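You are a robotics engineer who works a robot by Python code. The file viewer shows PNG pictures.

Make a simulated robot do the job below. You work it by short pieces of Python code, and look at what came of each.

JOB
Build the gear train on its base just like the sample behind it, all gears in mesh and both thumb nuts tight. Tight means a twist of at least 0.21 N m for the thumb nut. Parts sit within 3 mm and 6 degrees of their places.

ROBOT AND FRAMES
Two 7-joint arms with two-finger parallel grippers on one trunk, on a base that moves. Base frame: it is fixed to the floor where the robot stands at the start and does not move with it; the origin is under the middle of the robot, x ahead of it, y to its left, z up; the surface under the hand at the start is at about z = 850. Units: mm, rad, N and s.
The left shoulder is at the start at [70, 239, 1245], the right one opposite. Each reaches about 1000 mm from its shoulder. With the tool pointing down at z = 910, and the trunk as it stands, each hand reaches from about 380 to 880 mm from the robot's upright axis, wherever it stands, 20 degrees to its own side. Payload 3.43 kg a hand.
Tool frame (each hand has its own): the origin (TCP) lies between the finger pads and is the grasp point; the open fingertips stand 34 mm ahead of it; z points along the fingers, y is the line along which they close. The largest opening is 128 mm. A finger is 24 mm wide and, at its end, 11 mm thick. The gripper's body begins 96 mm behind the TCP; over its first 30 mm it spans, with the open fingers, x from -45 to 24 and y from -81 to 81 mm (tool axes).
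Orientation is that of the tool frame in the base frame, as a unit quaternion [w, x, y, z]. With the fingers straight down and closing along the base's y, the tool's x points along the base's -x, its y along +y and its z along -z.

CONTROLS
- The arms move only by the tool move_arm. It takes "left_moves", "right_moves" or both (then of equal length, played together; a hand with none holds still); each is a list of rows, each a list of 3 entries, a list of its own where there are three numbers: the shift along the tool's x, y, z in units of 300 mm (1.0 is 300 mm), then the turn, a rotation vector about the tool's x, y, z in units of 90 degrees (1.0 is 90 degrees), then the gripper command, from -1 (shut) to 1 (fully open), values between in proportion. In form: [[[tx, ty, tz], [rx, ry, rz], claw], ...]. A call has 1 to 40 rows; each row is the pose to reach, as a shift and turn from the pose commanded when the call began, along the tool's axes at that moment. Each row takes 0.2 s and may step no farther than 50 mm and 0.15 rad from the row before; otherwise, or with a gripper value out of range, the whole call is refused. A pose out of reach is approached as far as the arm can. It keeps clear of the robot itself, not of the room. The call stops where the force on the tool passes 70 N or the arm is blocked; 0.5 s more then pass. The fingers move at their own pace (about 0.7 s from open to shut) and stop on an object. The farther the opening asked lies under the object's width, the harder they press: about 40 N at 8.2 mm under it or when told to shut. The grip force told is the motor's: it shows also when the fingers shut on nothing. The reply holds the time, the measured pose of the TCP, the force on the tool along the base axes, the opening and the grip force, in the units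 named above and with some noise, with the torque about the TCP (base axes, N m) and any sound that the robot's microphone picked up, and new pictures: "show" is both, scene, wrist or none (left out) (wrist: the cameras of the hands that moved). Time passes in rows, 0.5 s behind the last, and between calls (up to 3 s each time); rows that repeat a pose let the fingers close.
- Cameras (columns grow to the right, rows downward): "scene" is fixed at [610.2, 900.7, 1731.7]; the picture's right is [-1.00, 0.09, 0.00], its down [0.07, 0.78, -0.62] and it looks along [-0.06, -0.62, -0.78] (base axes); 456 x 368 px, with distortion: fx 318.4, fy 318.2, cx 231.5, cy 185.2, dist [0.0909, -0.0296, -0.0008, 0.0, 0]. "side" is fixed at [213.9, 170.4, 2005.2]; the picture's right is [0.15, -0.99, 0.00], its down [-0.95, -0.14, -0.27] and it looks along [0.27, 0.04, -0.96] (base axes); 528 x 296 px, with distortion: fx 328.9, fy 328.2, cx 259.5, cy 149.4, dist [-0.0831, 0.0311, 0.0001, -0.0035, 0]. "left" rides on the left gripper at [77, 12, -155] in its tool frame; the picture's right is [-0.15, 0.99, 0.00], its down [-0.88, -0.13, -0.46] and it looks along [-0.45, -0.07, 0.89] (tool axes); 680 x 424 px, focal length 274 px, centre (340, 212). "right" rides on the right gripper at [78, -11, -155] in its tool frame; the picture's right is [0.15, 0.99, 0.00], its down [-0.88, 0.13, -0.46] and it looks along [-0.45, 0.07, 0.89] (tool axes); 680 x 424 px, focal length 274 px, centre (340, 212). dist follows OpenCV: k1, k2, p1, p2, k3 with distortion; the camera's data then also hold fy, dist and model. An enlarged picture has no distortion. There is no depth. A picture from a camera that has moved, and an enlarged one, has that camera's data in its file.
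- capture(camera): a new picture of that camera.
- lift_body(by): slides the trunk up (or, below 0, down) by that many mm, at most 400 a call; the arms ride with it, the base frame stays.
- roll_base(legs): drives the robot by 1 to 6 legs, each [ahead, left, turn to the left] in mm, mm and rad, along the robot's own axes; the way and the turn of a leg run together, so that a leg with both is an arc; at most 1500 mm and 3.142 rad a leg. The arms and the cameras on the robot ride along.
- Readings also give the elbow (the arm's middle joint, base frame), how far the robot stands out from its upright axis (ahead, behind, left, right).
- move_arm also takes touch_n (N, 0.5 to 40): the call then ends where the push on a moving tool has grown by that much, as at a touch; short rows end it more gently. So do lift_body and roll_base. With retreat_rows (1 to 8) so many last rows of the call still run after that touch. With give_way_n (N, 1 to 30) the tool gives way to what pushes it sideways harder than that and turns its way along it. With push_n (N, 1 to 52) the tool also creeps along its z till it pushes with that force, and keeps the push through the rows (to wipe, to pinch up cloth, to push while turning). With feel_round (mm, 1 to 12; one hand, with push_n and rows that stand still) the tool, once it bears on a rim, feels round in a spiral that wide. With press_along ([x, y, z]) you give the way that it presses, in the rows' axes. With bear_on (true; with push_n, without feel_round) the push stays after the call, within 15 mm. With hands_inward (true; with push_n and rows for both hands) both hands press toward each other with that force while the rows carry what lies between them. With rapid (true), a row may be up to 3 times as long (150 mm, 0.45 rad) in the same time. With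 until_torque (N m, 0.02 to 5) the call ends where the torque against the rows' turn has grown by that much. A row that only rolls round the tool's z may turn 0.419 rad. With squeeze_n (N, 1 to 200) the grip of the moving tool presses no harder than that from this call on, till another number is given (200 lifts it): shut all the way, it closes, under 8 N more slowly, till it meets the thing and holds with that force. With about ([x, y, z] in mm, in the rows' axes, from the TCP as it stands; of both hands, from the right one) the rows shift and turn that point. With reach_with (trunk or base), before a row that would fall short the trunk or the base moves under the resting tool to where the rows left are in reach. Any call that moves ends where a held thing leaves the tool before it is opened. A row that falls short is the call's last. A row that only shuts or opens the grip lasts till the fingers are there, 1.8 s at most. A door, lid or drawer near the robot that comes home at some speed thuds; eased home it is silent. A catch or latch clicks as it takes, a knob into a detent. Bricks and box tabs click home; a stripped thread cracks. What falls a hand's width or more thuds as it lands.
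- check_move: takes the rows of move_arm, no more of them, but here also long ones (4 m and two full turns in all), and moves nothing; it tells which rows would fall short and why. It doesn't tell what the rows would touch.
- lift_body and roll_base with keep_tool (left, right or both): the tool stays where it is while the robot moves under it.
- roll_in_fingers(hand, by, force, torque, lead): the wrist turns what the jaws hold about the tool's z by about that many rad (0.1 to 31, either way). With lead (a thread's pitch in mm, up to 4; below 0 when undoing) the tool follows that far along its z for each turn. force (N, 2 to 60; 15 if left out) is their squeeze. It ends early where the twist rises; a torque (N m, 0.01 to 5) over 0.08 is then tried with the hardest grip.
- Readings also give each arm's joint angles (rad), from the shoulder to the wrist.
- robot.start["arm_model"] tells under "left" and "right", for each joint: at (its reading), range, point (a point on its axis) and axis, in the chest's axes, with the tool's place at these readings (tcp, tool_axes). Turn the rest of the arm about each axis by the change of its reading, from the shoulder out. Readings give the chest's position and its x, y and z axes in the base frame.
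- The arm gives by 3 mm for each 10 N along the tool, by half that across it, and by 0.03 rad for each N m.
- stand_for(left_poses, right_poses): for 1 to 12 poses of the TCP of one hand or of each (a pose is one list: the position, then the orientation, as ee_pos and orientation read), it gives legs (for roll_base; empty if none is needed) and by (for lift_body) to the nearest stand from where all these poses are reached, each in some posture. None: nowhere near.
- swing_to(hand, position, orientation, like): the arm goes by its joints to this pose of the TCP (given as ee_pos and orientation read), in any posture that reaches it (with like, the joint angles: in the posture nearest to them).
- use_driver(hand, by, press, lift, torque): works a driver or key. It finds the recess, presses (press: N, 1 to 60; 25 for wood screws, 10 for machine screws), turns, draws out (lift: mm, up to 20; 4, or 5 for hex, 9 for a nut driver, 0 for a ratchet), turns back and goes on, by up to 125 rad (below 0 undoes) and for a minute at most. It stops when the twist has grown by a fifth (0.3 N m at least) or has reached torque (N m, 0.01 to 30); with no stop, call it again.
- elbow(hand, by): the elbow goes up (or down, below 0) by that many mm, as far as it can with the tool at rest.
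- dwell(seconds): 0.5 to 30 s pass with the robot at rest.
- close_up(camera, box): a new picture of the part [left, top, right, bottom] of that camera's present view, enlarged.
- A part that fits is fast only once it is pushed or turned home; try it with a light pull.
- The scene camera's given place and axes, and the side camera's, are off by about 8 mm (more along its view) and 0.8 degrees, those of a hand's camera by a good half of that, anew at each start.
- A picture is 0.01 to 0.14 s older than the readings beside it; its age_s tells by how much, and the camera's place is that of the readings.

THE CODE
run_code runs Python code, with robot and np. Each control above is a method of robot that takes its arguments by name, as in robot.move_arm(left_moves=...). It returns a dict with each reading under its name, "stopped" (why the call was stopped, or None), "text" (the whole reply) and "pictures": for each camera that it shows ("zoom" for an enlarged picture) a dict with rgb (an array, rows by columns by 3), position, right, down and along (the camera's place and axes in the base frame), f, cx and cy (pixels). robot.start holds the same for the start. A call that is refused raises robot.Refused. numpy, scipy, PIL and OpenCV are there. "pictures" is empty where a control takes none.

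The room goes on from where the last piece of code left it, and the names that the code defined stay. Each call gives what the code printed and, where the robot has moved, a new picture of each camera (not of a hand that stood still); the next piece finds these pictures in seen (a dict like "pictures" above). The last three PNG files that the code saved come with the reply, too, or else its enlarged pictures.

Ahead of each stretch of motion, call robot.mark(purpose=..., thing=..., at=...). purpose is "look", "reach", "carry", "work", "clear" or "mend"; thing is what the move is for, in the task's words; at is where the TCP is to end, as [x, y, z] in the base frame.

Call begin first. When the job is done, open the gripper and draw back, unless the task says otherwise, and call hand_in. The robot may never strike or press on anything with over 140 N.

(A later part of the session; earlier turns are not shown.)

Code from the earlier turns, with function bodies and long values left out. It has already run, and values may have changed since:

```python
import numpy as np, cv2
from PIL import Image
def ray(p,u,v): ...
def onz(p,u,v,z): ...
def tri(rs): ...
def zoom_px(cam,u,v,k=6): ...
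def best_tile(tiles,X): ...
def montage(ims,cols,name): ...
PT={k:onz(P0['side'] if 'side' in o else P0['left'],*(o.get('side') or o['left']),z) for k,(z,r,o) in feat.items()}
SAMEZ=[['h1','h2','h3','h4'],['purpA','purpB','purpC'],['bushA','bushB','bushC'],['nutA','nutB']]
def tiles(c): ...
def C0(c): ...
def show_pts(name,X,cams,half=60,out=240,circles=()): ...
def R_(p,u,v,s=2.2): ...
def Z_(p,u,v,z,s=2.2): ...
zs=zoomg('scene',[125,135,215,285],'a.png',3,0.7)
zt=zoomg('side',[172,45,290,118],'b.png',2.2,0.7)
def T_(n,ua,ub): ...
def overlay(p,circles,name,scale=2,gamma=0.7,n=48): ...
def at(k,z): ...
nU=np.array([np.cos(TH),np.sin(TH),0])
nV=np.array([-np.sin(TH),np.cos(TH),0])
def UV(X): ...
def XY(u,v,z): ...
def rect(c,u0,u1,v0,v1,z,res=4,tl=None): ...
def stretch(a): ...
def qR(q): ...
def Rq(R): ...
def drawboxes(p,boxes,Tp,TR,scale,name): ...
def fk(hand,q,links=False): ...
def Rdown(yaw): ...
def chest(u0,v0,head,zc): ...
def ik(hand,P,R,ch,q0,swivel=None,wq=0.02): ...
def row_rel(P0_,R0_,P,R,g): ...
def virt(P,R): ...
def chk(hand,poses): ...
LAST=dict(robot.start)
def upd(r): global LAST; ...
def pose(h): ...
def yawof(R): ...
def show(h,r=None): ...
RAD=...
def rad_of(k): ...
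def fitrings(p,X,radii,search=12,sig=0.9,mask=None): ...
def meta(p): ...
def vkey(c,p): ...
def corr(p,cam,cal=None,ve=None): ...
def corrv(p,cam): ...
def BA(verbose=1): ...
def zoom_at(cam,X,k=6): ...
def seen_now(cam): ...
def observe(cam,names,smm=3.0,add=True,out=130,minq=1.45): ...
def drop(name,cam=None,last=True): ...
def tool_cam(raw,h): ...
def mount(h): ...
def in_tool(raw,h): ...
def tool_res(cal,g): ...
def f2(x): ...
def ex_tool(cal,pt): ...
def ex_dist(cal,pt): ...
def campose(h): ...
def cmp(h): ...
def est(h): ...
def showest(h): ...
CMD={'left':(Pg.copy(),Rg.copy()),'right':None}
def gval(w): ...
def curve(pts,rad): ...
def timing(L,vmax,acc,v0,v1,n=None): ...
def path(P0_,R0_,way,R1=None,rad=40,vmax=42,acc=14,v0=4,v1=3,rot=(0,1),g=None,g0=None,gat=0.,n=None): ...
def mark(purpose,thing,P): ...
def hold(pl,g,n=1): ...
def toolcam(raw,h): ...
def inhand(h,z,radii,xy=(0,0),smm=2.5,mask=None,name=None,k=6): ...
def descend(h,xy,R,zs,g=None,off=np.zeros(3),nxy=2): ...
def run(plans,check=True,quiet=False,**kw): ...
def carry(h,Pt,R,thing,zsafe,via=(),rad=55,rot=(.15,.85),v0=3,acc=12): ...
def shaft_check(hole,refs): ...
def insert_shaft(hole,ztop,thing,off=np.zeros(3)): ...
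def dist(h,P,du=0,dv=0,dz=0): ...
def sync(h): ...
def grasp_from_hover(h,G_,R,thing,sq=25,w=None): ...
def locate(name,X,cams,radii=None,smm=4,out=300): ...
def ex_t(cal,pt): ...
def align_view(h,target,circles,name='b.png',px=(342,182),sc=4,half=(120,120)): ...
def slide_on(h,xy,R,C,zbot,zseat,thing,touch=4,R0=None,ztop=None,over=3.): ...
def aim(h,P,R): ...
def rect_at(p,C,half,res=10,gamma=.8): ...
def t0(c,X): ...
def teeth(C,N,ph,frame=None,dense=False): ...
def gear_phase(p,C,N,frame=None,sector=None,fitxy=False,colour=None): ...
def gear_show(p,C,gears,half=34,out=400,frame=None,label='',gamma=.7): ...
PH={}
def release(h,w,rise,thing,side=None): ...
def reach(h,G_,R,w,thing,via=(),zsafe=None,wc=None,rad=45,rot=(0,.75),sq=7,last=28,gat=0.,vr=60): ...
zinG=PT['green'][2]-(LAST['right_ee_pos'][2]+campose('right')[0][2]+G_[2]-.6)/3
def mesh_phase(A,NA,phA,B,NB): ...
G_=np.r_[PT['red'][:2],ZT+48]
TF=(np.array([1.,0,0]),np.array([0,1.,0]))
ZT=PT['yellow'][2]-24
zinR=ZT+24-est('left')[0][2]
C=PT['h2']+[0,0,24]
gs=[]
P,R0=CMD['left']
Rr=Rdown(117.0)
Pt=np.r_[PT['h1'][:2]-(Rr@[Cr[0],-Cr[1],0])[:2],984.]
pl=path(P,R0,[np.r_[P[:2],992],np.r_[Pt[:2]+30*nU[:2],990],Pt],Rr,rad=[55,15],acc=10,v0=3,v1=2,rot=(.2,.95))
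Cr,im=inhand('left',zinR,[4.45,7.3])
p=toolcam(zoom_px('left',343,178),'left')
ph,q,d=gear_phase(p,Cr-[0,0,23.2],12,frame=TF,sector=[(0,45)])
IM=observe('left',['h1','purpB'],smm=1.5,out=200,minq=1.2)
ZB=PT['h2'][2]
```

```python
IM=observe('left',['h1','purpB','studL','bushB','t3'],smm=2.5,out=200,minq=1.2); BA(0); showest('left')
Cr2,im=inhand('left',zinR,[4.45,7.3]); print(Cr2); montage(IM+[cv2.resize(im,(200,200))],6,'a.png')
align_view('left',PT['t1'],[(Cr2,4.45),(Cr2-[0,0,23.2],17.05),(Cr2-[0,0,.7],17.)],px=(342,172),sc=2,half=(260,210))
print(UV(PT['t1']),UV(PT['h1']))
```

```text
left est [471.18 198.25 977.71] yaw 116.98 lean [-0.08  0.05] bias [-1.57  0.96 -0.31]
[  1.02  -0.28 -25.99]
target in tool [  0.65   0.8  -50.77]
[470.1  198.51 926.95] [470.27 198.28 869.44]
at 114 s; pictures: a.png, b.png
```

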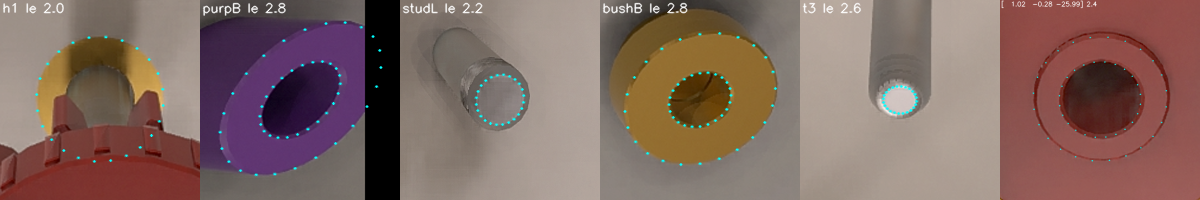

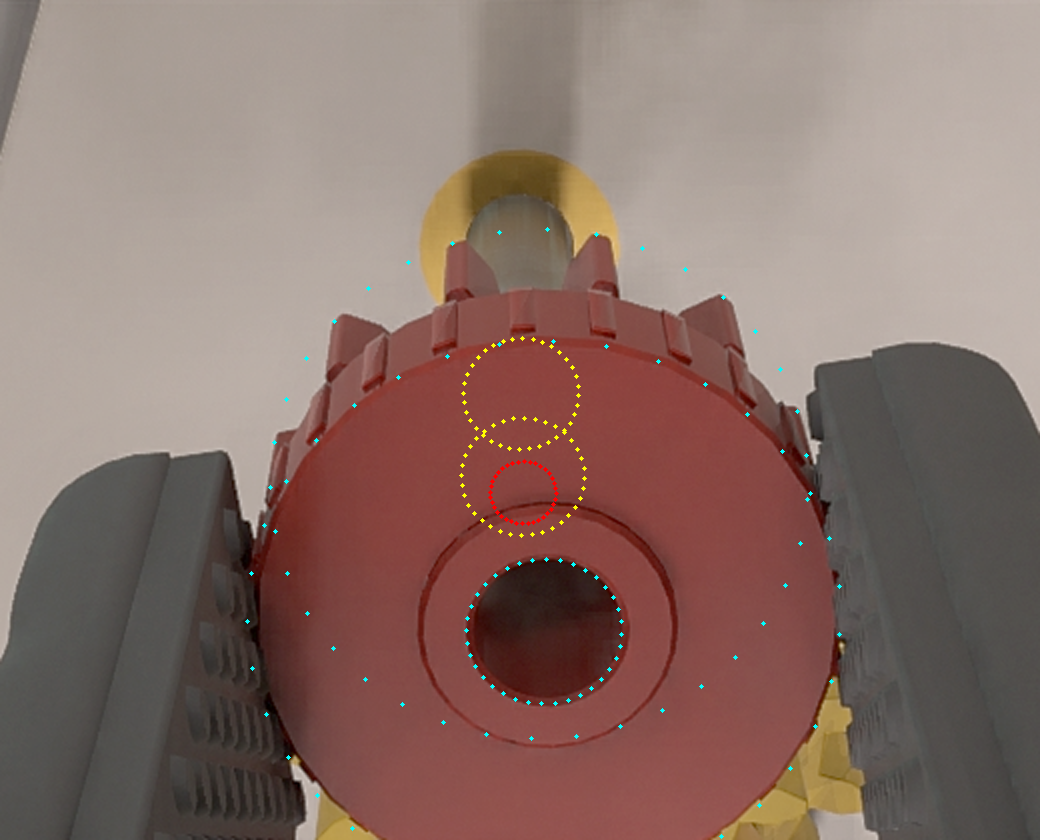

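```python
def slide_on2(h,xy,R,C,zbot,zseat,thing,touch=4,ztop=None,over=3.,purpose='carry',gain=.85):
    Pe=est(h)[0]; z0=Pe[2]; ze=zseat-zbot; zt=(ztop or PT['h2'][2]+57.3)-zbot
    off=np.array([C[0],-C[1],0]); tgt=np.r_[xy[:2],0]; cur=np.r_[(Pe+R@off)[:2],0]; print('side error',UV(tgt-cur)[:2]); tgt=cur+(tgt-cur)*gain
    zs=[z0-max(0,z0-zt-1)*.5,min(z0,zt+1),zt-.5,zt-2.5]; z=zt-2.5
    while z-ze>8: z-=5; zs.append(z)
    zs+=[ze+2,ze+.5]+list(np.arange(ze-.7,ze-over-.1,-1.15))
    pl=descend(h,tgt,R,zs,off=off,nxy=1)
    mark(purpose,thing,np.r_[xy[:2],ze]); r=run({h:pl},touch_n=touch)
    z=(LAST[h+'_ee_pos'][2]+campose(h)[0][2])/2; print('seat error %.1f'%(z-ze)); return z-ze
e=slide_on2('left',PT['t1'],Rdown(117.0),Cr2,zinR-24,ZB,'red gear',purpose='mend',gain=.95)
```

```text
side error [-0.86 -0.78]
left uvz [472.04 198.   919.2 ] yaw 116.88 lean [-0.07 -0.09] F [-0.52 -1.41 -0.9 ] M [-0.09, 0.0, 0.01] w 32.5 grip 10.7 stopped stopped in row 18 (left hand): the force on the tool changed by as much as was asked; the commanded pose now lies on the row's line, as far along as the tool got
   q [ 0.77  0.71 -1.78  2.33  0.62 -1.51  0.63] elbow [ 502.  533. 1207.] chest z 1456.5 t 118.1
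left est [470.75 197.96 919.34] yaw 117.00 lean [ 0.08 -0.15] bias [-1.17  1.41  0.07]
19 rows []
seat error -0.0
at 118 s; pictures: scene, left, side
```

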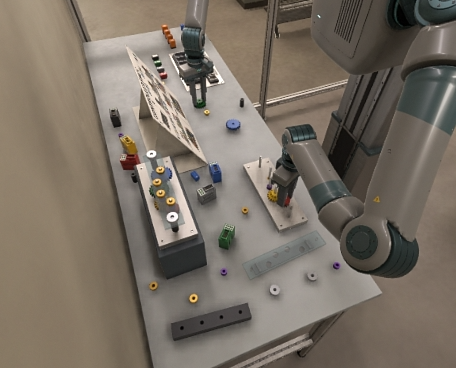

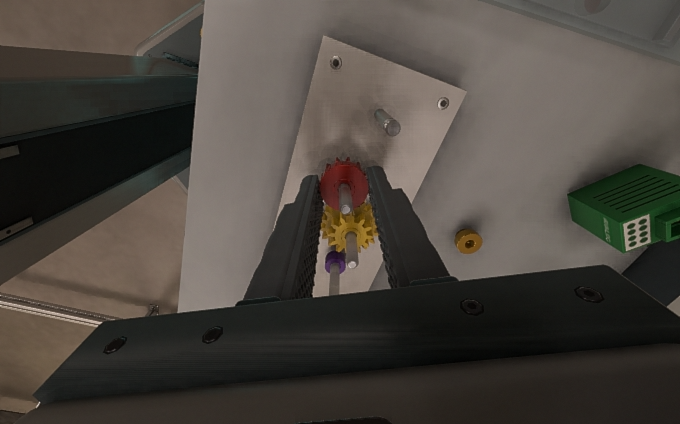

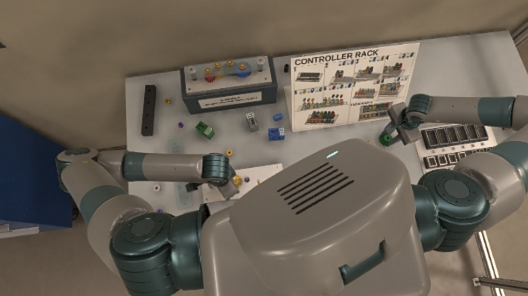

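```python
def sync(h,k=.6):
    CMD[h]=(CMD[h][0]+k*(est(h)[0]-CMD[h][0]),CMD[h][1])
IM=observe('left',['studL','bushB','t2'],smm=2.5,out=200); BA(0); showest('left'); sync('left')
release('left',44,53,'red gear')
G_=PT['purpC']+[0,0,24.3]
r=reach('left',G_,Rdown(100),30,'purple spacer',via=[XY(500,290,970)],zsafe=945,wc=14.5,sq=7,last=22,gat=.3)
IM+=observe('left',['nutA','nutB'],smm=3,out=200); BA(0); showest('left')
zin=PT['purpC'][2]-est('left')[0][2]
Cp,im=inhand('left',zin,[4.45,8.9]); print(Cp); IM.append(cv2.resize(im,(200,200))); montage(IM,6,'a.png')
z=zoom_at('side',PT['h2']); Image.fromarray(z['rgb']).resize((1056,592),Image.BICUBIC).save('b.png')
```

```text
left est [470.63 198.26 918.76] yaw 117.03 lean [ 0.12 -0.26] bias [-1.29  1.71 -0.51]
6 rows []
left uvz [425.5  438.83 884.7 ] yaw 99.90 lean [ 0.08 -0.09] F [-0.79  0.86 -0.3 ] M [-0.03, 0.03, 0.02] w 17.3 grip 8.7 stopped None
   q [ 0.73  1.31 -1.91  2.23  0.49 -0.93 -0.04] elbow [ 351.  685. 1345.] chest z 1457.8 t 124.6
left est [424.19 439.17 885.7 ] yaw 99.89 lean [-0.08 -0.22] bias [-0.21  0.28  0.29]
15 rows []
left est [424.56 439.4  885.35] yaw 99.79 lean [-0.09 -0.22] bias [ 0.15  0.51 -0.06]
[ -1.02  -0.35 -24.15]
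at 125 s; pictures: scene, left, side, a.png, b.png
```

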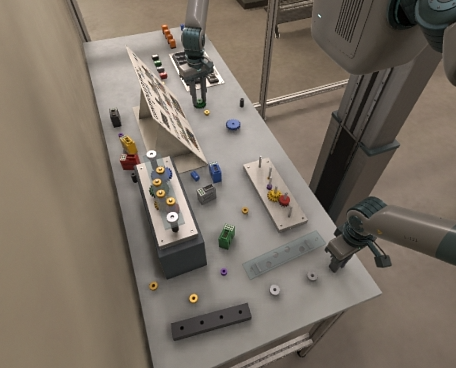

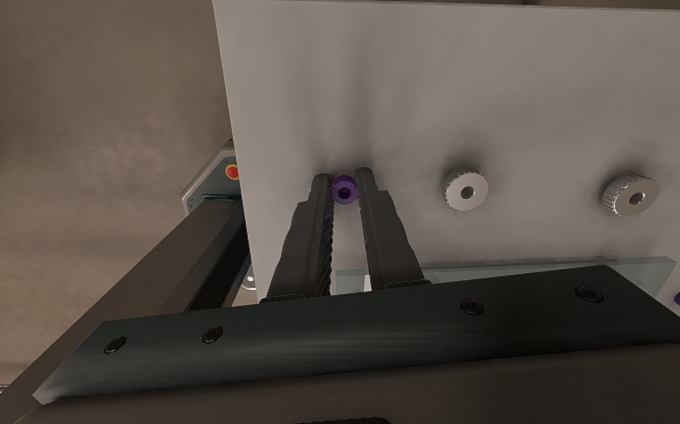

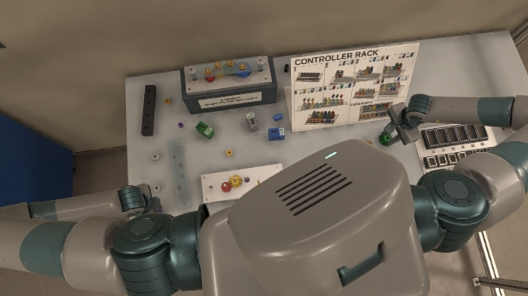

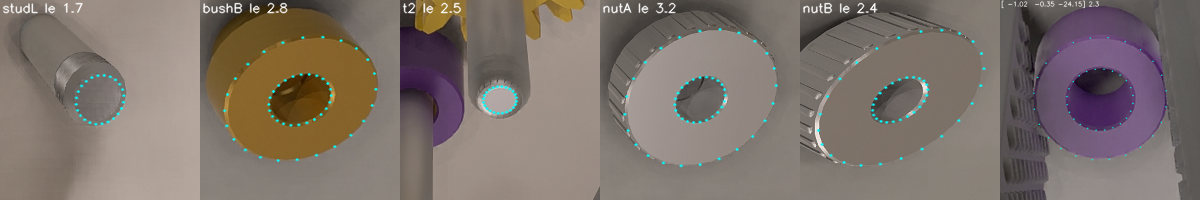

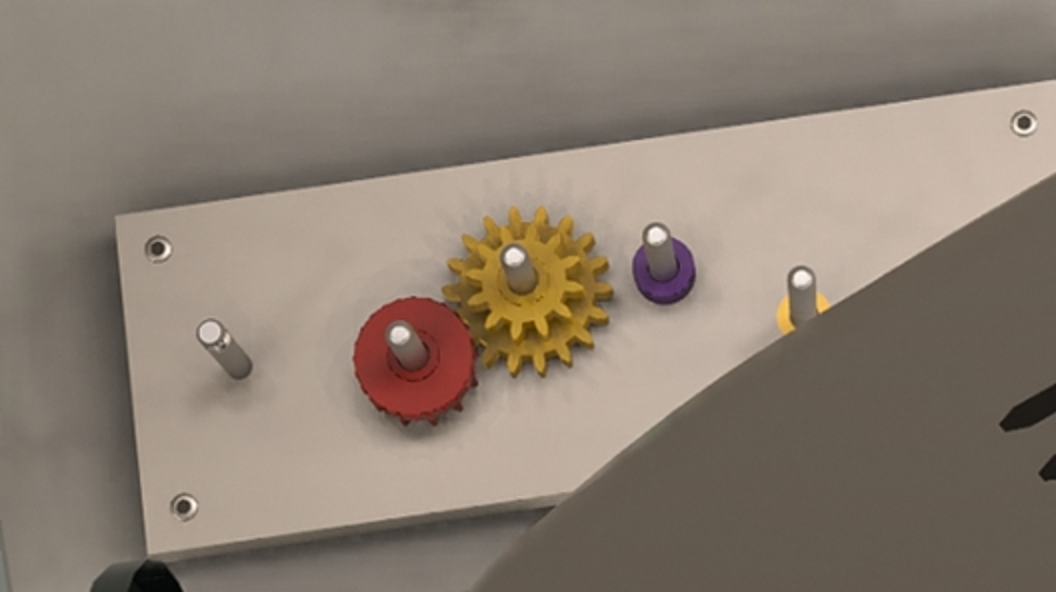

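```python
drop('studL','left'); BA(0)
def carry_to(h,T,R,C,zbot,thing,way,rad,clear=5,rot=(.15,.9),ztop=None):
    Pt=np.r_[T[:2]-(R@[C[0],-C[1],0])[:2],(ztop or T[2])-zbot+clear]; P,R0=CMD[h]
    pl=path(P,R0,way(P,Pt)+[Pt],R,rad=rad,acc=10,v0=3,v1=1,rot=rot)
    mark('carry',thing,Pt); return run({h:pl})
def hover_check(h,T,refs,zin,radii,circles=None,smm=2.5,minq=1.45):
    IM=observe(h,refs,smm=smm,out=180,minq=minq); BA(0); showest(h)
    C,im=inhand(h,zin,radii); print('in hand',C); montage(IM+[cv2.resize(im,(180,180))],7,'a.png')
    align_view(h,T,[(C,r_) for r_ in radii]+[(C-[0,0,dz],r_) for dz,r_ in (circles or [])],px=(342,176),sc=2.5 and 2,half=(220,190))
    return C
# corner screws as further landmarks
RAD['scr']=[3.5,1.75]; c0=(PT['studL']+PT['studR'])/2
p=corr(z,'side')
for k,uv in {'scrA':(157,249),'scrB':(184,507),'scrC':(1023,124)}.items(): PT[k]=onz(p,uv[0]/2,uv[1]/2,PT['h2'][2]+.8); print(k,UV(PT[k]))
PT['scrD']=PT['scrC']+PT['scrB']-PT['scrA']
IM=observe('side',['scrA','scrB','scrC'],smm=1.5,out=180,minq=1.15)+observe('scene',['scrA','scrB','scrC','scrD'],smm=2,out=180,minq=1.15); montage(IM,7,'c.png')
SAMEZ.append(['scrA','scrB','scrC','scrD']); BA(0); sync('left')
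r=carry_to('left',PT['t1'],Rdown(100),Cp,zin-12,'purple spacer',lambda P,Pt:[np.r_[P[:2],950],XY(505,295,976),Pt+[0,0,7]],[45,60,7])
Cp=hover_check('left',PT['t1'],['studL','bushB','scrA','scrB','t2','t3'],zin,[4.45,8.9],[(12,9)])
```

```text
scrA [517.1  270.87 870.38]
scrB [441.04 270.62 870.38]
scrC [516.76  14.76 870.38]
left uvz [469.4  200.35 969.3 ] yaw 99.90 lean [ 0.08 -0.09] F [-1.1  -0.19 -0.9 ] M [0.01, -0.02, 0.01] w 17.4 grip 8.8 stopped None
   q [ 0.87  0.71 -1.8   2.46  0.7  -1.58  0.41] elbow [ 526.  535. 1230.] chest z 1457.5 t 127.5
left est [469.43 200.6  968.77] yaw 99.91 lean [-0.03 -0.05] bias [-0.1   1.2   0.57]
12 rows []
left est [469.53 200.49 969.06] yaw 99.98 lean [-0.04 -0.09] bias [0.   1.09 0.86]
in hand [ -0.96  -0.29 -24.15]
target in tool [ -2.04  -0.19 -42.02]
at 127 s; pictures: scene, left, side, c.png, a.png, b.png
```

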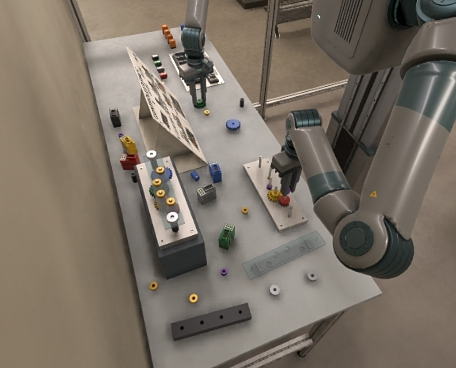

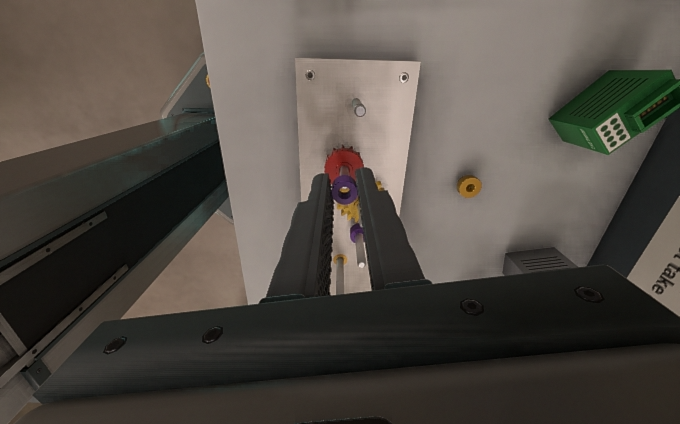

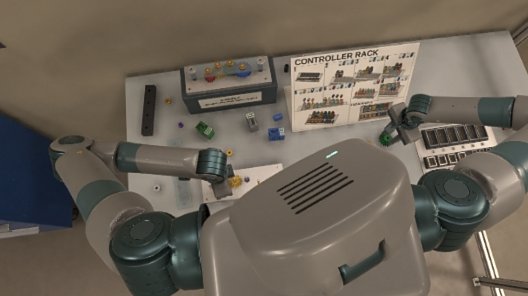

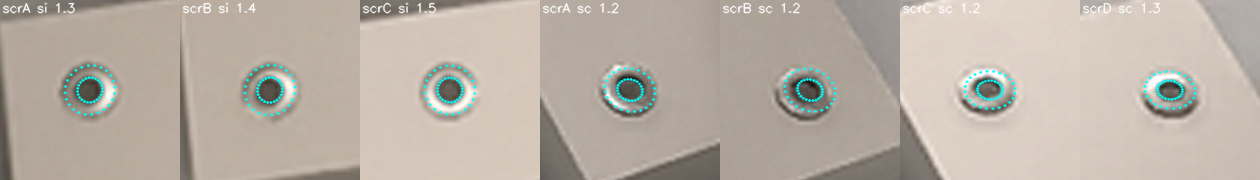

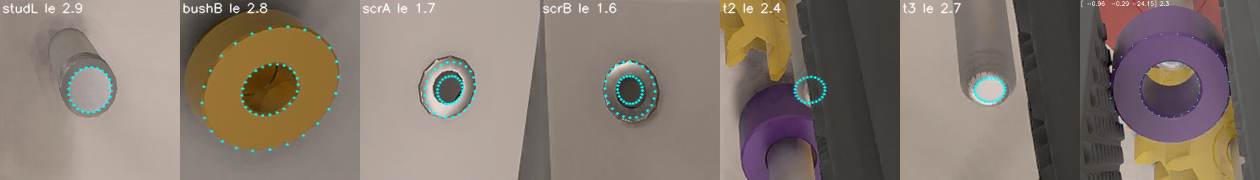

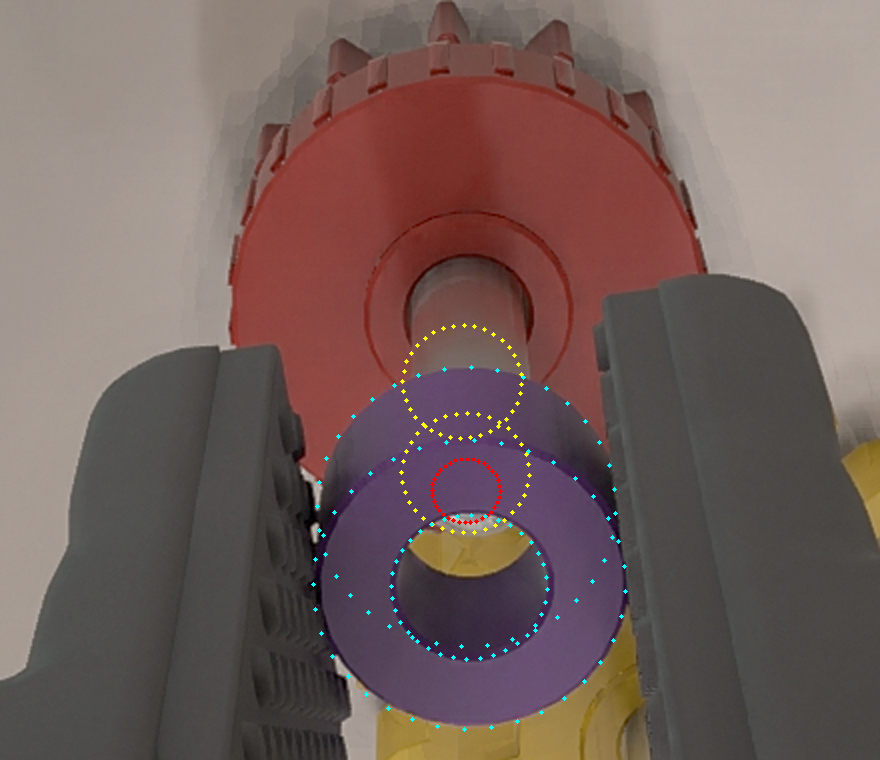

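```python
drop('t2','left'); RAD['scr']=[1.9]; BA(0); ZB=PT['h2'][2]
e=slide_on2('left',PT['t1']+.4*nU,Rdown(100),Cp,zin-12,ZB+24,'purple spacer')
# pedestal corner with the present calibration
a=corr(zs,'scene');b=corr(zt,'side')
for n,ua,ub in [('ped near-left',(934,800),(154,480)),('ped far left',(604,915),(130,212)),('ped far right',(413,232),(946,104)),('base near-left',(888,737),(189,430)),('base far right',(433,224),(901,100)),('base far left',(601,831),(167,197)),('plate far left',(644,697),(189,186)),('plate far right',(480,157),(869,97))]:
    print(n,UV(tri([ray(a,ua[0]/3,ua[1]/3),ray(b,ub[0]/2.2,ub[1]/2.2)])[0]))
print(UV(PT['purpB']))
```

```text
side error [ 0.57 -1.13]
left uvz [469.97 197.36 929.6 ] yaw 99.90 lean [0. 0.] F [0.59 0.24 1.4 ] M [-0.01, -0.02, -0.02] w 17.4 grip 8.8 stopped stopped in row 14 (left hand): the force on the tool changed by as much as was asked; the commanded pose now lies on the row's line, as far along as the tool got
   q [ 0.81  0.7  -1.83  2.36  0.63 -1.51  0.37] elbow [ 512.  533. 1212.] chest z 1457.5 t 130.9
left est [470.17 198.18 929.09] yaw 99.97 lean [ 0.09 -0.06] bias [ 0.15 -0.26 -0.26]
14 rows []
seat error -0.4
ped near-left [770.62 300.63 989.44]
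ped far left [886.53 301.03 989.75]
ped far right [887.64 -24.38 987.62]
base near-left [ 779.68  282.21 1008.36]
base far right [ 878.29   -4.48 1009.7 ]
base far left [ 878.97  282.2  1009.72]
plate far left [ 853.36  265.86 1055.21]
plate far right [ 852.97   12.09 1055.27]
[732.73 340.7  861.16]
at 131 s; pictures: scene, left, side
```

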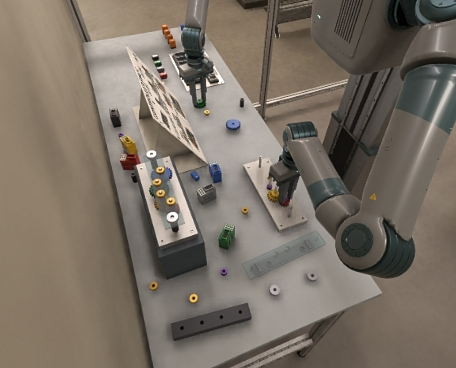

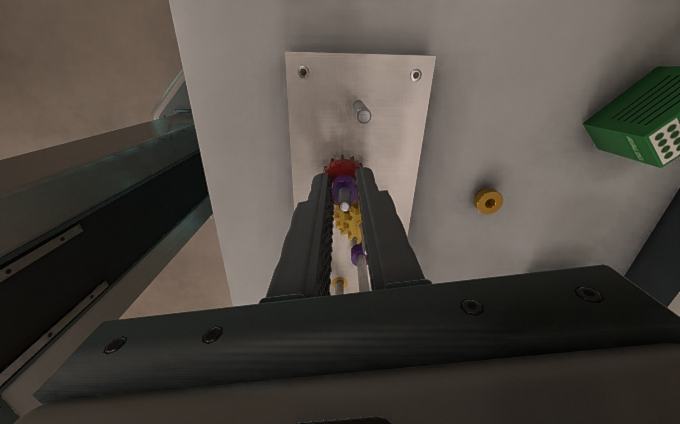

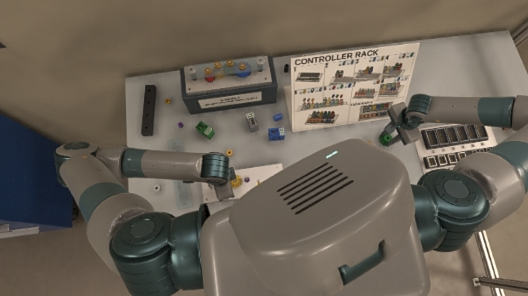

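```python
def boxpts(b,step=5):
    ax=[np.linspace(lo,hi,max(2,int((hi-lo)/step)+1)) for lo,hi in b]; g=np.stack(np.meshgrid(*ax),-1).reshape(-1,3)
    return g[np.any([(g[:,i]==b[i][0])|(g[:,i]==b[i][1]) for i in range(3)],axis=0)]
def handpts(h,w):
    s=1 if h=='left' else -1; d={}
    d['fing']=np.vstack([boxpts(((-12,12),tuple(sorted((k*w/2,k*(w/2+t)))),zz)) for k in(-1,1) for t,zz in((11,(0,34)),(17,(-96,0)))])
    d['body']=boxpts(((-24,24),(-max(66,w/2+17),max(66,w/2+17)),(-150,-96)))
    d['side']=boxpts(((-45,-24),(-22,22),(-160,-100)))
    a=np.linspace(0,2*np.pi,40); d['flange']=np.array([[38*np.cos(t),38*np.sin(t),z] for t in a for z in(-200,-175,-150)])
    d['cam']=np.vstack([boxpts(((66,100),tuple(sorted((-4*s,28*s))),(-200,-150))),boxpts(((35,70),tuple(sorted((-2*s,18*s))),(-200,-170)))])
    d['wrist']=np.array([[r*np.cos(t),r*np.sin(t),z] for t in a for z,r in((-200,45),(-220,55),(-236,57),(-255,55),(-277,40))])
    return d
def dbox(Q,b):
    lo,hi=np.array(b,float).T; q=np.maximum(lo-Q,Q-hi); return np.linalg.norm(np.maximum(q,0),axis=1)+np.minimum(q.max(1),0)
def dcard(Q):
    # leaning sheet from (641,850) to (796,1116) in (u,z), v from -487 to -62, 4 thick; gussets behind it
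    A=np.array([640.,850]);B=np.array([796.,1116]);L=np.linalg.norm(B-A);e=(B-A)/L;n=np.array([e[1],-e[0]])
    q=Q[:,[0,2]]-A; loc=np.stack([q@e,Q[:,1],q@n],1); d=dbox(loc,((0,L),(-487,-61),(-3,4)))
    A2=np.array([838.,850]);B2=np.array([765.,1062]);e2=(B2-A2)/np.linalg.norm(B2-A2);n2=np.array([e2[1],-e2[0]])
    g=np.max([(Q[:,[0,2]]-A2)@n2,-(q@n),Q[:,1]+140,-410-Q[:,1]],axis=0)
    return np.minimum(d,g)
def rbox(Q,c,ang,hl,hw,z1):
    a=np.radians(ang);d=Q[:,:2]-c; loc=np.stack([d@[np.cos(a),np.sin(a)],d@[-np.sin(a),np.cos(a)],Q[:,2]],1); return dbox(loc,((-hl,hl),(-hw,hw),(800,z1)))
WORLD={'ped':lambda Q:dbox(Q,((770,888),(-25,301),(800,990))),'sbase':lambda Q:dbox(Q,((779,879),(-5,283),(990,1010))),'stop':lambda Q:dbox(Q,((803,854),(12,266),(1010,1071))),
'wall':lambda Q:977.5-Q[:,0],'card':dcard,'redmod':lambda Q:rbox(Q,[899,-154],-20,29,15,908),'yelmod':lambda Q:rbox(Q,[890,-240],110,29,15,908),'blkmod':lambda Q:rbox(Q,[909,-412],84,29,15,908),
'grnmod':lambda Q:rbox(Q,[686,248],43,30,16,908),'grymod':lambda Q:rbox(Q,[680,80],8,30,16,908),'blumod':lambda Q:rbox(Q,[624,-2],85,30,16,908),'holder':lambda Q:rbox(Q,[808,453],-7,100,19,872)}
MUV=np.array([nU,nV,[0,0,1.]])
def clearance(h,pl,w,top=5):
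    H=handpts(h,w); best={}
    for i,(P,R,*_) in enumerate(pl):
        for k,pts in H.items():
            Q=(pts@R.T+P)@MUV.T
            for n,f in WORLD.items():
                d=f(Q).min()
                if d<best.get((k,n),(1e9,))[0]: best[k,n]=(d,i)
    return [(k,round(float(d),1),i) for k,(d,i) in sorted(best.items(),key=lambda t:t[1][0])[:top]]
G_=PT['purpB']+[0,0,24.3]
P,R0=CMD['left'];P=P+[0,0,42]
pl=path(P,R0,[XY(540,250,975),np.r_[G_[:2],955],G_],Rdown(92),rad=[60,45],rot=(0,.75),acc=10,v1=1)
print(clearance('left',pl,30))
release('left',28,42,'purple spacer')
r=reach('left',G_,Rdown(92),30,'purple spacer',via=[XY(540,250,975)],zsafe=955,wc=14.5,sq=7,last=25)
IM=observe('left',['nutB','bushC','nutA'],smm=3,out=200); BA(0); showest('left')
zin=PT['purpB'][2]-est('left')[0][2]
Cp,im=inhand('left',zin,[4.45,8.9]); print(Cp); IM.append(cv2.resize(im,(200,200))); montage(IM,6,'a.png')
```

```text
[(('side', 'ped'), 13.7, 12), (('body', 'ped'), 17.0, 11), (('side', 'sbase'), 26.4, 10), (('fing', 'ped'), 28.7, 9), (('fing', 'grnmod'), 30.7, 7)]
5 rows []
left uvz [732.78 340.02 886.2 ] yaw 91.79 lean [-0.07  0.09] F [-0.59 -0.24  0.8 ] M [0.0, 0.04, -0.02] w 17.3 grip 5.8 stopped None
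   q [ 1.05  0.81 -1.73  1.64  1.13 -1.09 -0.56] elbow [ 545.  567. 1293.] chest z 1455.1 t 136.9
left est [733.02 339.43 884.96] yaw 91.89 lean [-0.03  0.11] bias [ 0.29 -1.27 -0.5 ]
16 rows []
left est [732.94 340.54 885.34] yaw 91.91 lean [-0.04  0.13] bias [ 0.21 -0.16 -0.12]
[ -0.11  -0.5  -24.2 ]
at 137 s; pictures: scene, left, side, a.png
```

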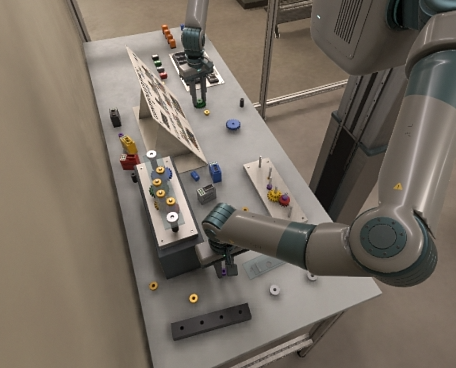

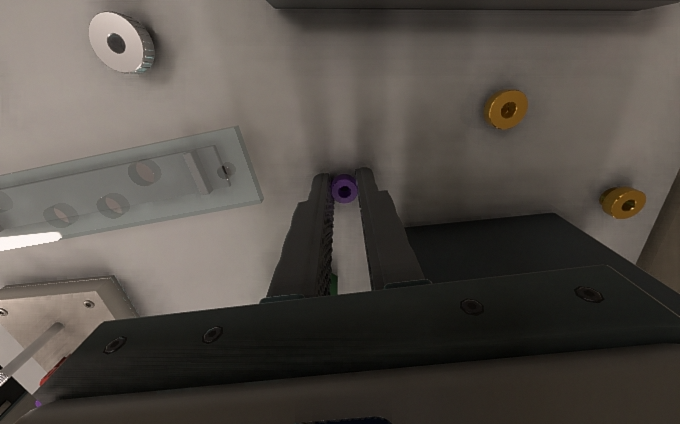

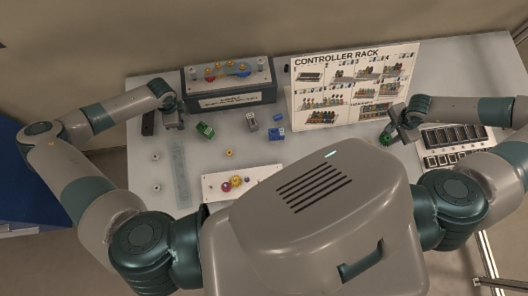

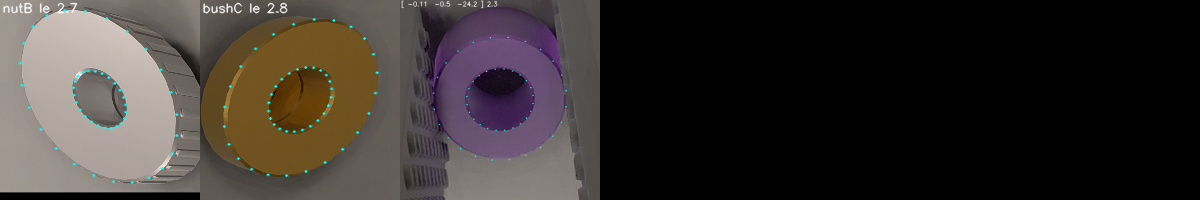

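```python
PLV=[('left',zoom_px('left',*uv)) for uv in [(215,170),(140,180),(70,205)]]
sync('left')
P=CMD['left'][0]
r=carry_to('left',PT['t4'],Rdown(90),Cp,zin-12,'purple spacer',lambda P,Pt:[np.r_[P[:2],975],XY(540,150,982),Pt+[0,0,10]],[45,60,10])
Cp=hover_check('left',PT['t4'],['t1','t2','t3','bushB','h4','studL'],zin,[4.45,8.9],[(12,9)])
```

```text
left uvz [467.88  84.97 968.7 ] yaw 90.07 lean [ 0.07 -0.09] F [ 0.71 -0.42  0.  ] M [-0.01, -0.03, 0.02] w 17.3 grip 6.1 stopped None
   q [ 0.9   0.38 -1.81  2.33  0.78 -1.68  0.43] elbow [ 581.  407. 1195.] chest z 1456.1 t 140.3
left est [467.87  87.23 967.61] yaw 89.96 lean [ 0.09 -0.09] bias [-1.41  0.45 -0.81]
15 rows []
left est [467.66  87.03 968.57] yaw 90.00 lean [ 0.09 -0.13] bias [-1.62  0.26  0.15]
in hand [  0.05  -0.37 -24.2 ]
target in tool [ -0.27  -2.06 -41.36]
at 140 s; pictures: scene, left, side, a.png, b.png
```

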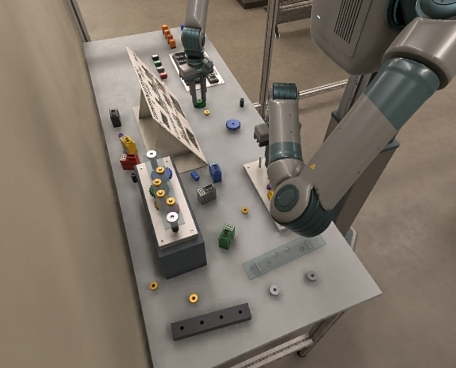

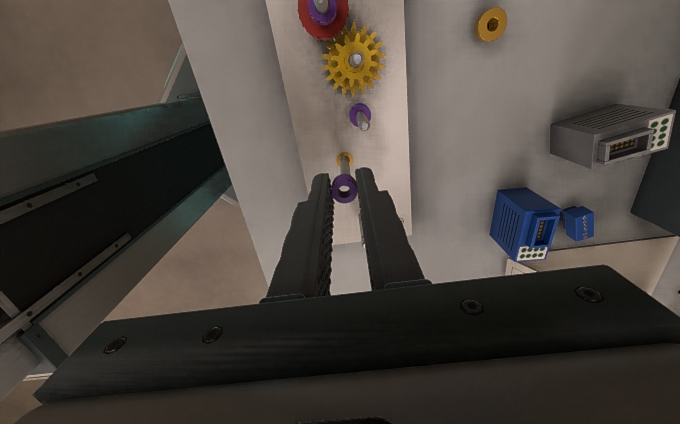

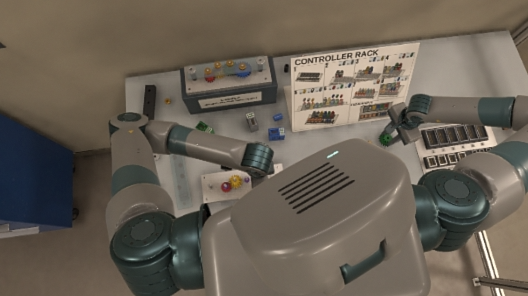

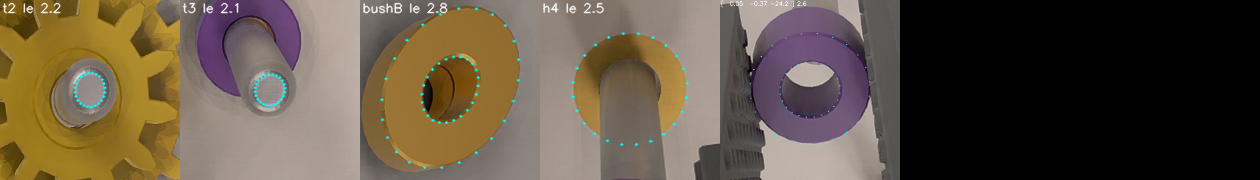

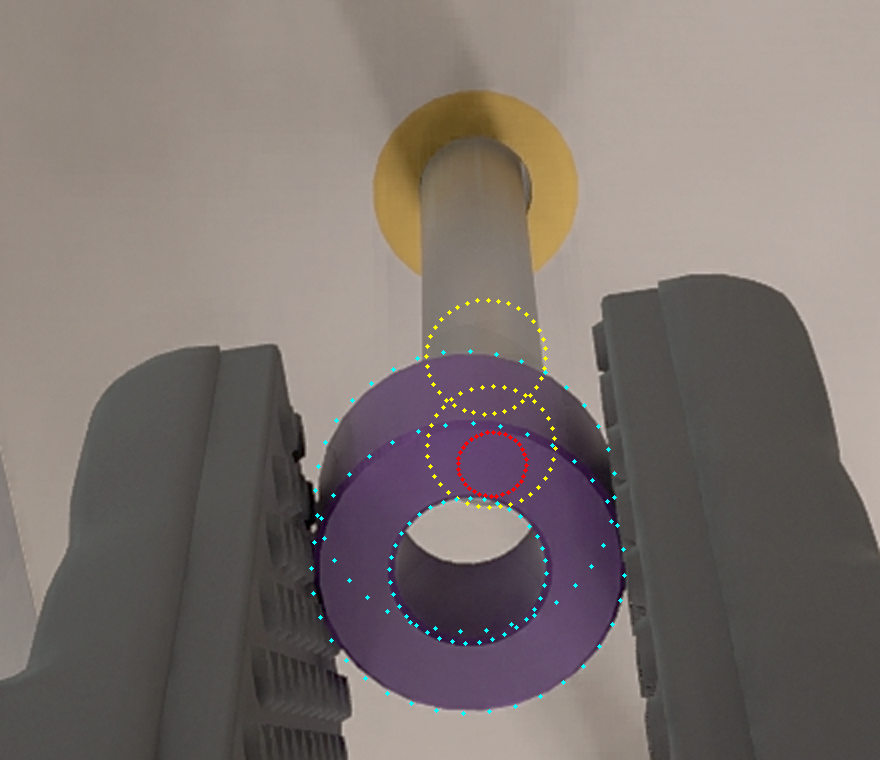

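```python
ZB=PT['h2'][2]
C=PT['h2']+[0,0,24]; p=corrv(zoom_at('left',C,k=5),'left'); gs=[]
for N,dz in[(12,.7),(18,12.8)]:
    ph_,q,d=gear_phase(p,C-[0,0,dz],N,fitxy=True); PH['Y',N]=ph_; print(N,'%.1f q%.2f'%(ph_,q),UV(np.r_[d,0])); gs.append((C-[0,0,dz]+np.r_[d,0],N,ph_,(255,0,255)))
Image.fromarray(gear_show(p,C,gs,out=600,half=32)).save('a.png')
e=slide_on2('left',PT['t4']-.3*nU,Rdown(90),Cp,zin-12,ZB,'purple spacer',gain=.8)
```

```text
12 14.1 q1.48 [-0.38 -0.24  0.  ]
18 2.2 q1.76 [-0.3  -0.24  0.  ]
side error [ 1.46 -0.42]
left uvz [468.54  86.13 905.9 ] yaw 90.07 lean [ 0.07 -0.09] F [-0.2  -0.67  0.1 ] M [0.02, -0.01, 0.0] w 17.3 grip 5.6 stopped stopped in row 18 (left hand): the force on the tool changed by as much as was asked; the commanded pose now lies on the row's line, as far along as the tool got
   q [ 0.84  0.39 -1.88  2.19  0.68 -1.55  0.36] elbow [ 565.  410. 1176.] chest z 1456.6 t 144.5
left est [468.86  86.22 905.49] yaw 89.99 lean [ 0.07 -0.01] bias [-1.58 -0.23 -0.2 ]
19 rows []
seat error 0.1
at 144 s; pictures: scene, left, side, a.png
```

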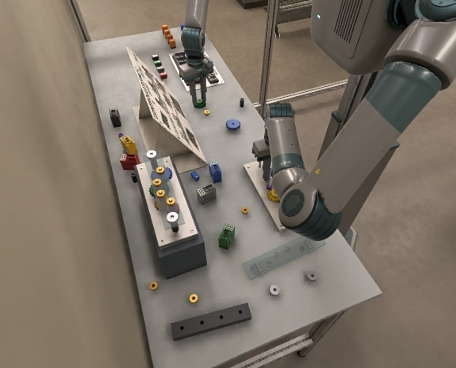

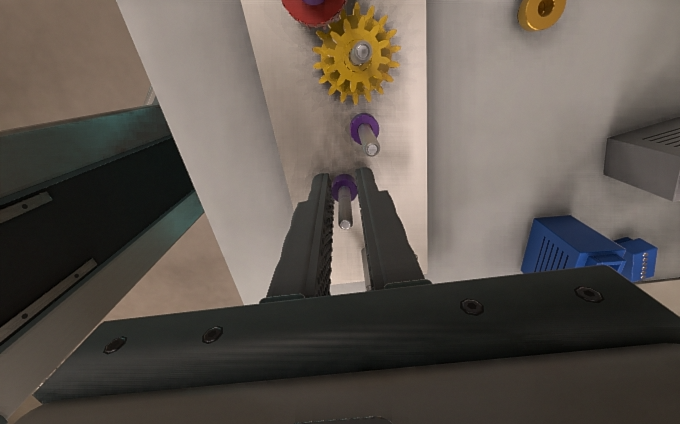

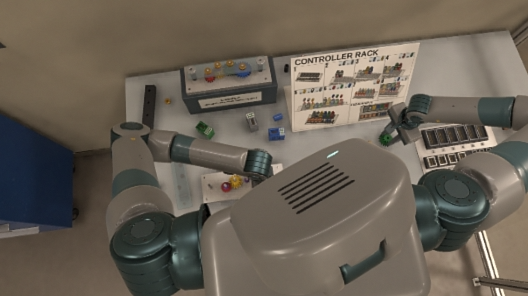

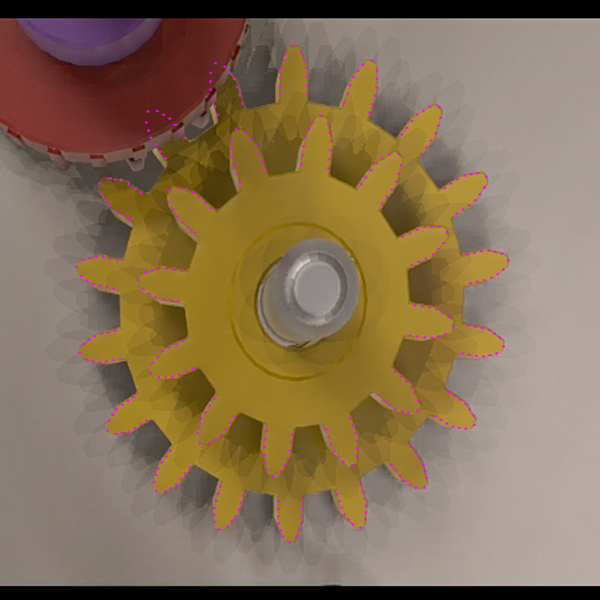

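```python
sync('left')
P,R=CMD['left']; park=XY(590,480,985)
pl=[(P,R,gval(28))]+path(P,R,[P+[0,0,72],XY(545,230,985),park],Rdown(4.4),rad=[12,80],acc=10,v0=2,rot=(.3,1),g=gval(68),gat=.3)
mark('clear','purple spacer',park); r=run({'left':pl})
# green in hand
p=toolcam(zoom_px('right',340,180,k=5.5),'right'); Cg,im=inhand('right',zinG,[4.45,7.3]); gs=[]
for N,dz in[(12,.7),(20,12.8)]:
    ph_,q,d=gear_phase(p,Cg-[0,0,dz],N,frame=TF,sector=[(0,55)] if N==20 else [(0,60),(180,60)]); PH['Gt',N]=ph_; print(N,'%.1f q%.2f'%(ph_,q)); gs.append((Cg-[0,0,dz],N,ph_,(255,0,255)))
Image.fromarray(gear_show(p,Cg-[0,0,6],gs,out=600,half=32,frame=TF)).save('c.png')
want=mesh_phase(PT['h2'],12,PH['Y',12],PT['h3'],20); yawG=(want-PH['Gt',20]-81)%18+81; print(want,yawG,Cg)
sync('right')
r=carry_to('right',PT['t3'],Rdown(yawG),Cg,zinG-24,'green gear',lambda P,Pt:[np.r_[P[:2],975],XY(515,-150,992),Pt+[0,0,11]],[60,80,11])
Cg=hover_check('right',PT['t3'],['t1','t2','bushB','scrA','scrB'],zinG,[4.45,7.3],[(12.8,27.05)])
```

```text
left uvz [591.3  481.13 986.3 ] yaw 4.27 lean [-0.01 -0.11] F [-0.25 -0.13  0.  ] M [-0.01, -0.03, 0.0] w 68.2 grip 0.0 stopped None
   q [ 1.42  1.31 -2.14  2.09  1.12 -0.99 -2.13] elbow [ 402.  687. 1420.] chest z 1458.4 t 150.5
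left est [591.15 481.85 985.67] yaw 4.38 lean [-0.06 -0.12] bias [1.15 1.85 0.67]
27 rows []
12 14.8 q2.22
20 6.6 q1.98
0.4958687562456987 83.8958687562457 [  0.39   0.69 -25.03]
right uvz [488.06 124.66 981.8 ] yaw 83.95 lean [-0.16  0.45] F [-0.06 -0.19 -0.4 ] M [-0.02, -0.01, 0.01] w 32.9 grip 9.1 stopped None
   q [ 0.94  0.06 -1.75  2.06 -2.23  1.69  0.55] elbow [ 606. -195. 1200.] chest z 1457.8 t 155.4
right est [489.39 126.53 981.67] yaw 83.87 lean [-0.16  0.38] bias [1.06 1.71 0.38]
19 rows []
right est [488.69 125.58 982.54] yaw 83.79 lean [-0.13  0.3 ] bias [0.35 0.77 1.26]
in hand [  0.16   0.51 -25.03]
target in tool [ -0.69   0.81 -55.29]
at 155 s; pictures: scene, right, left, side, c.png, a.png, b.png
```

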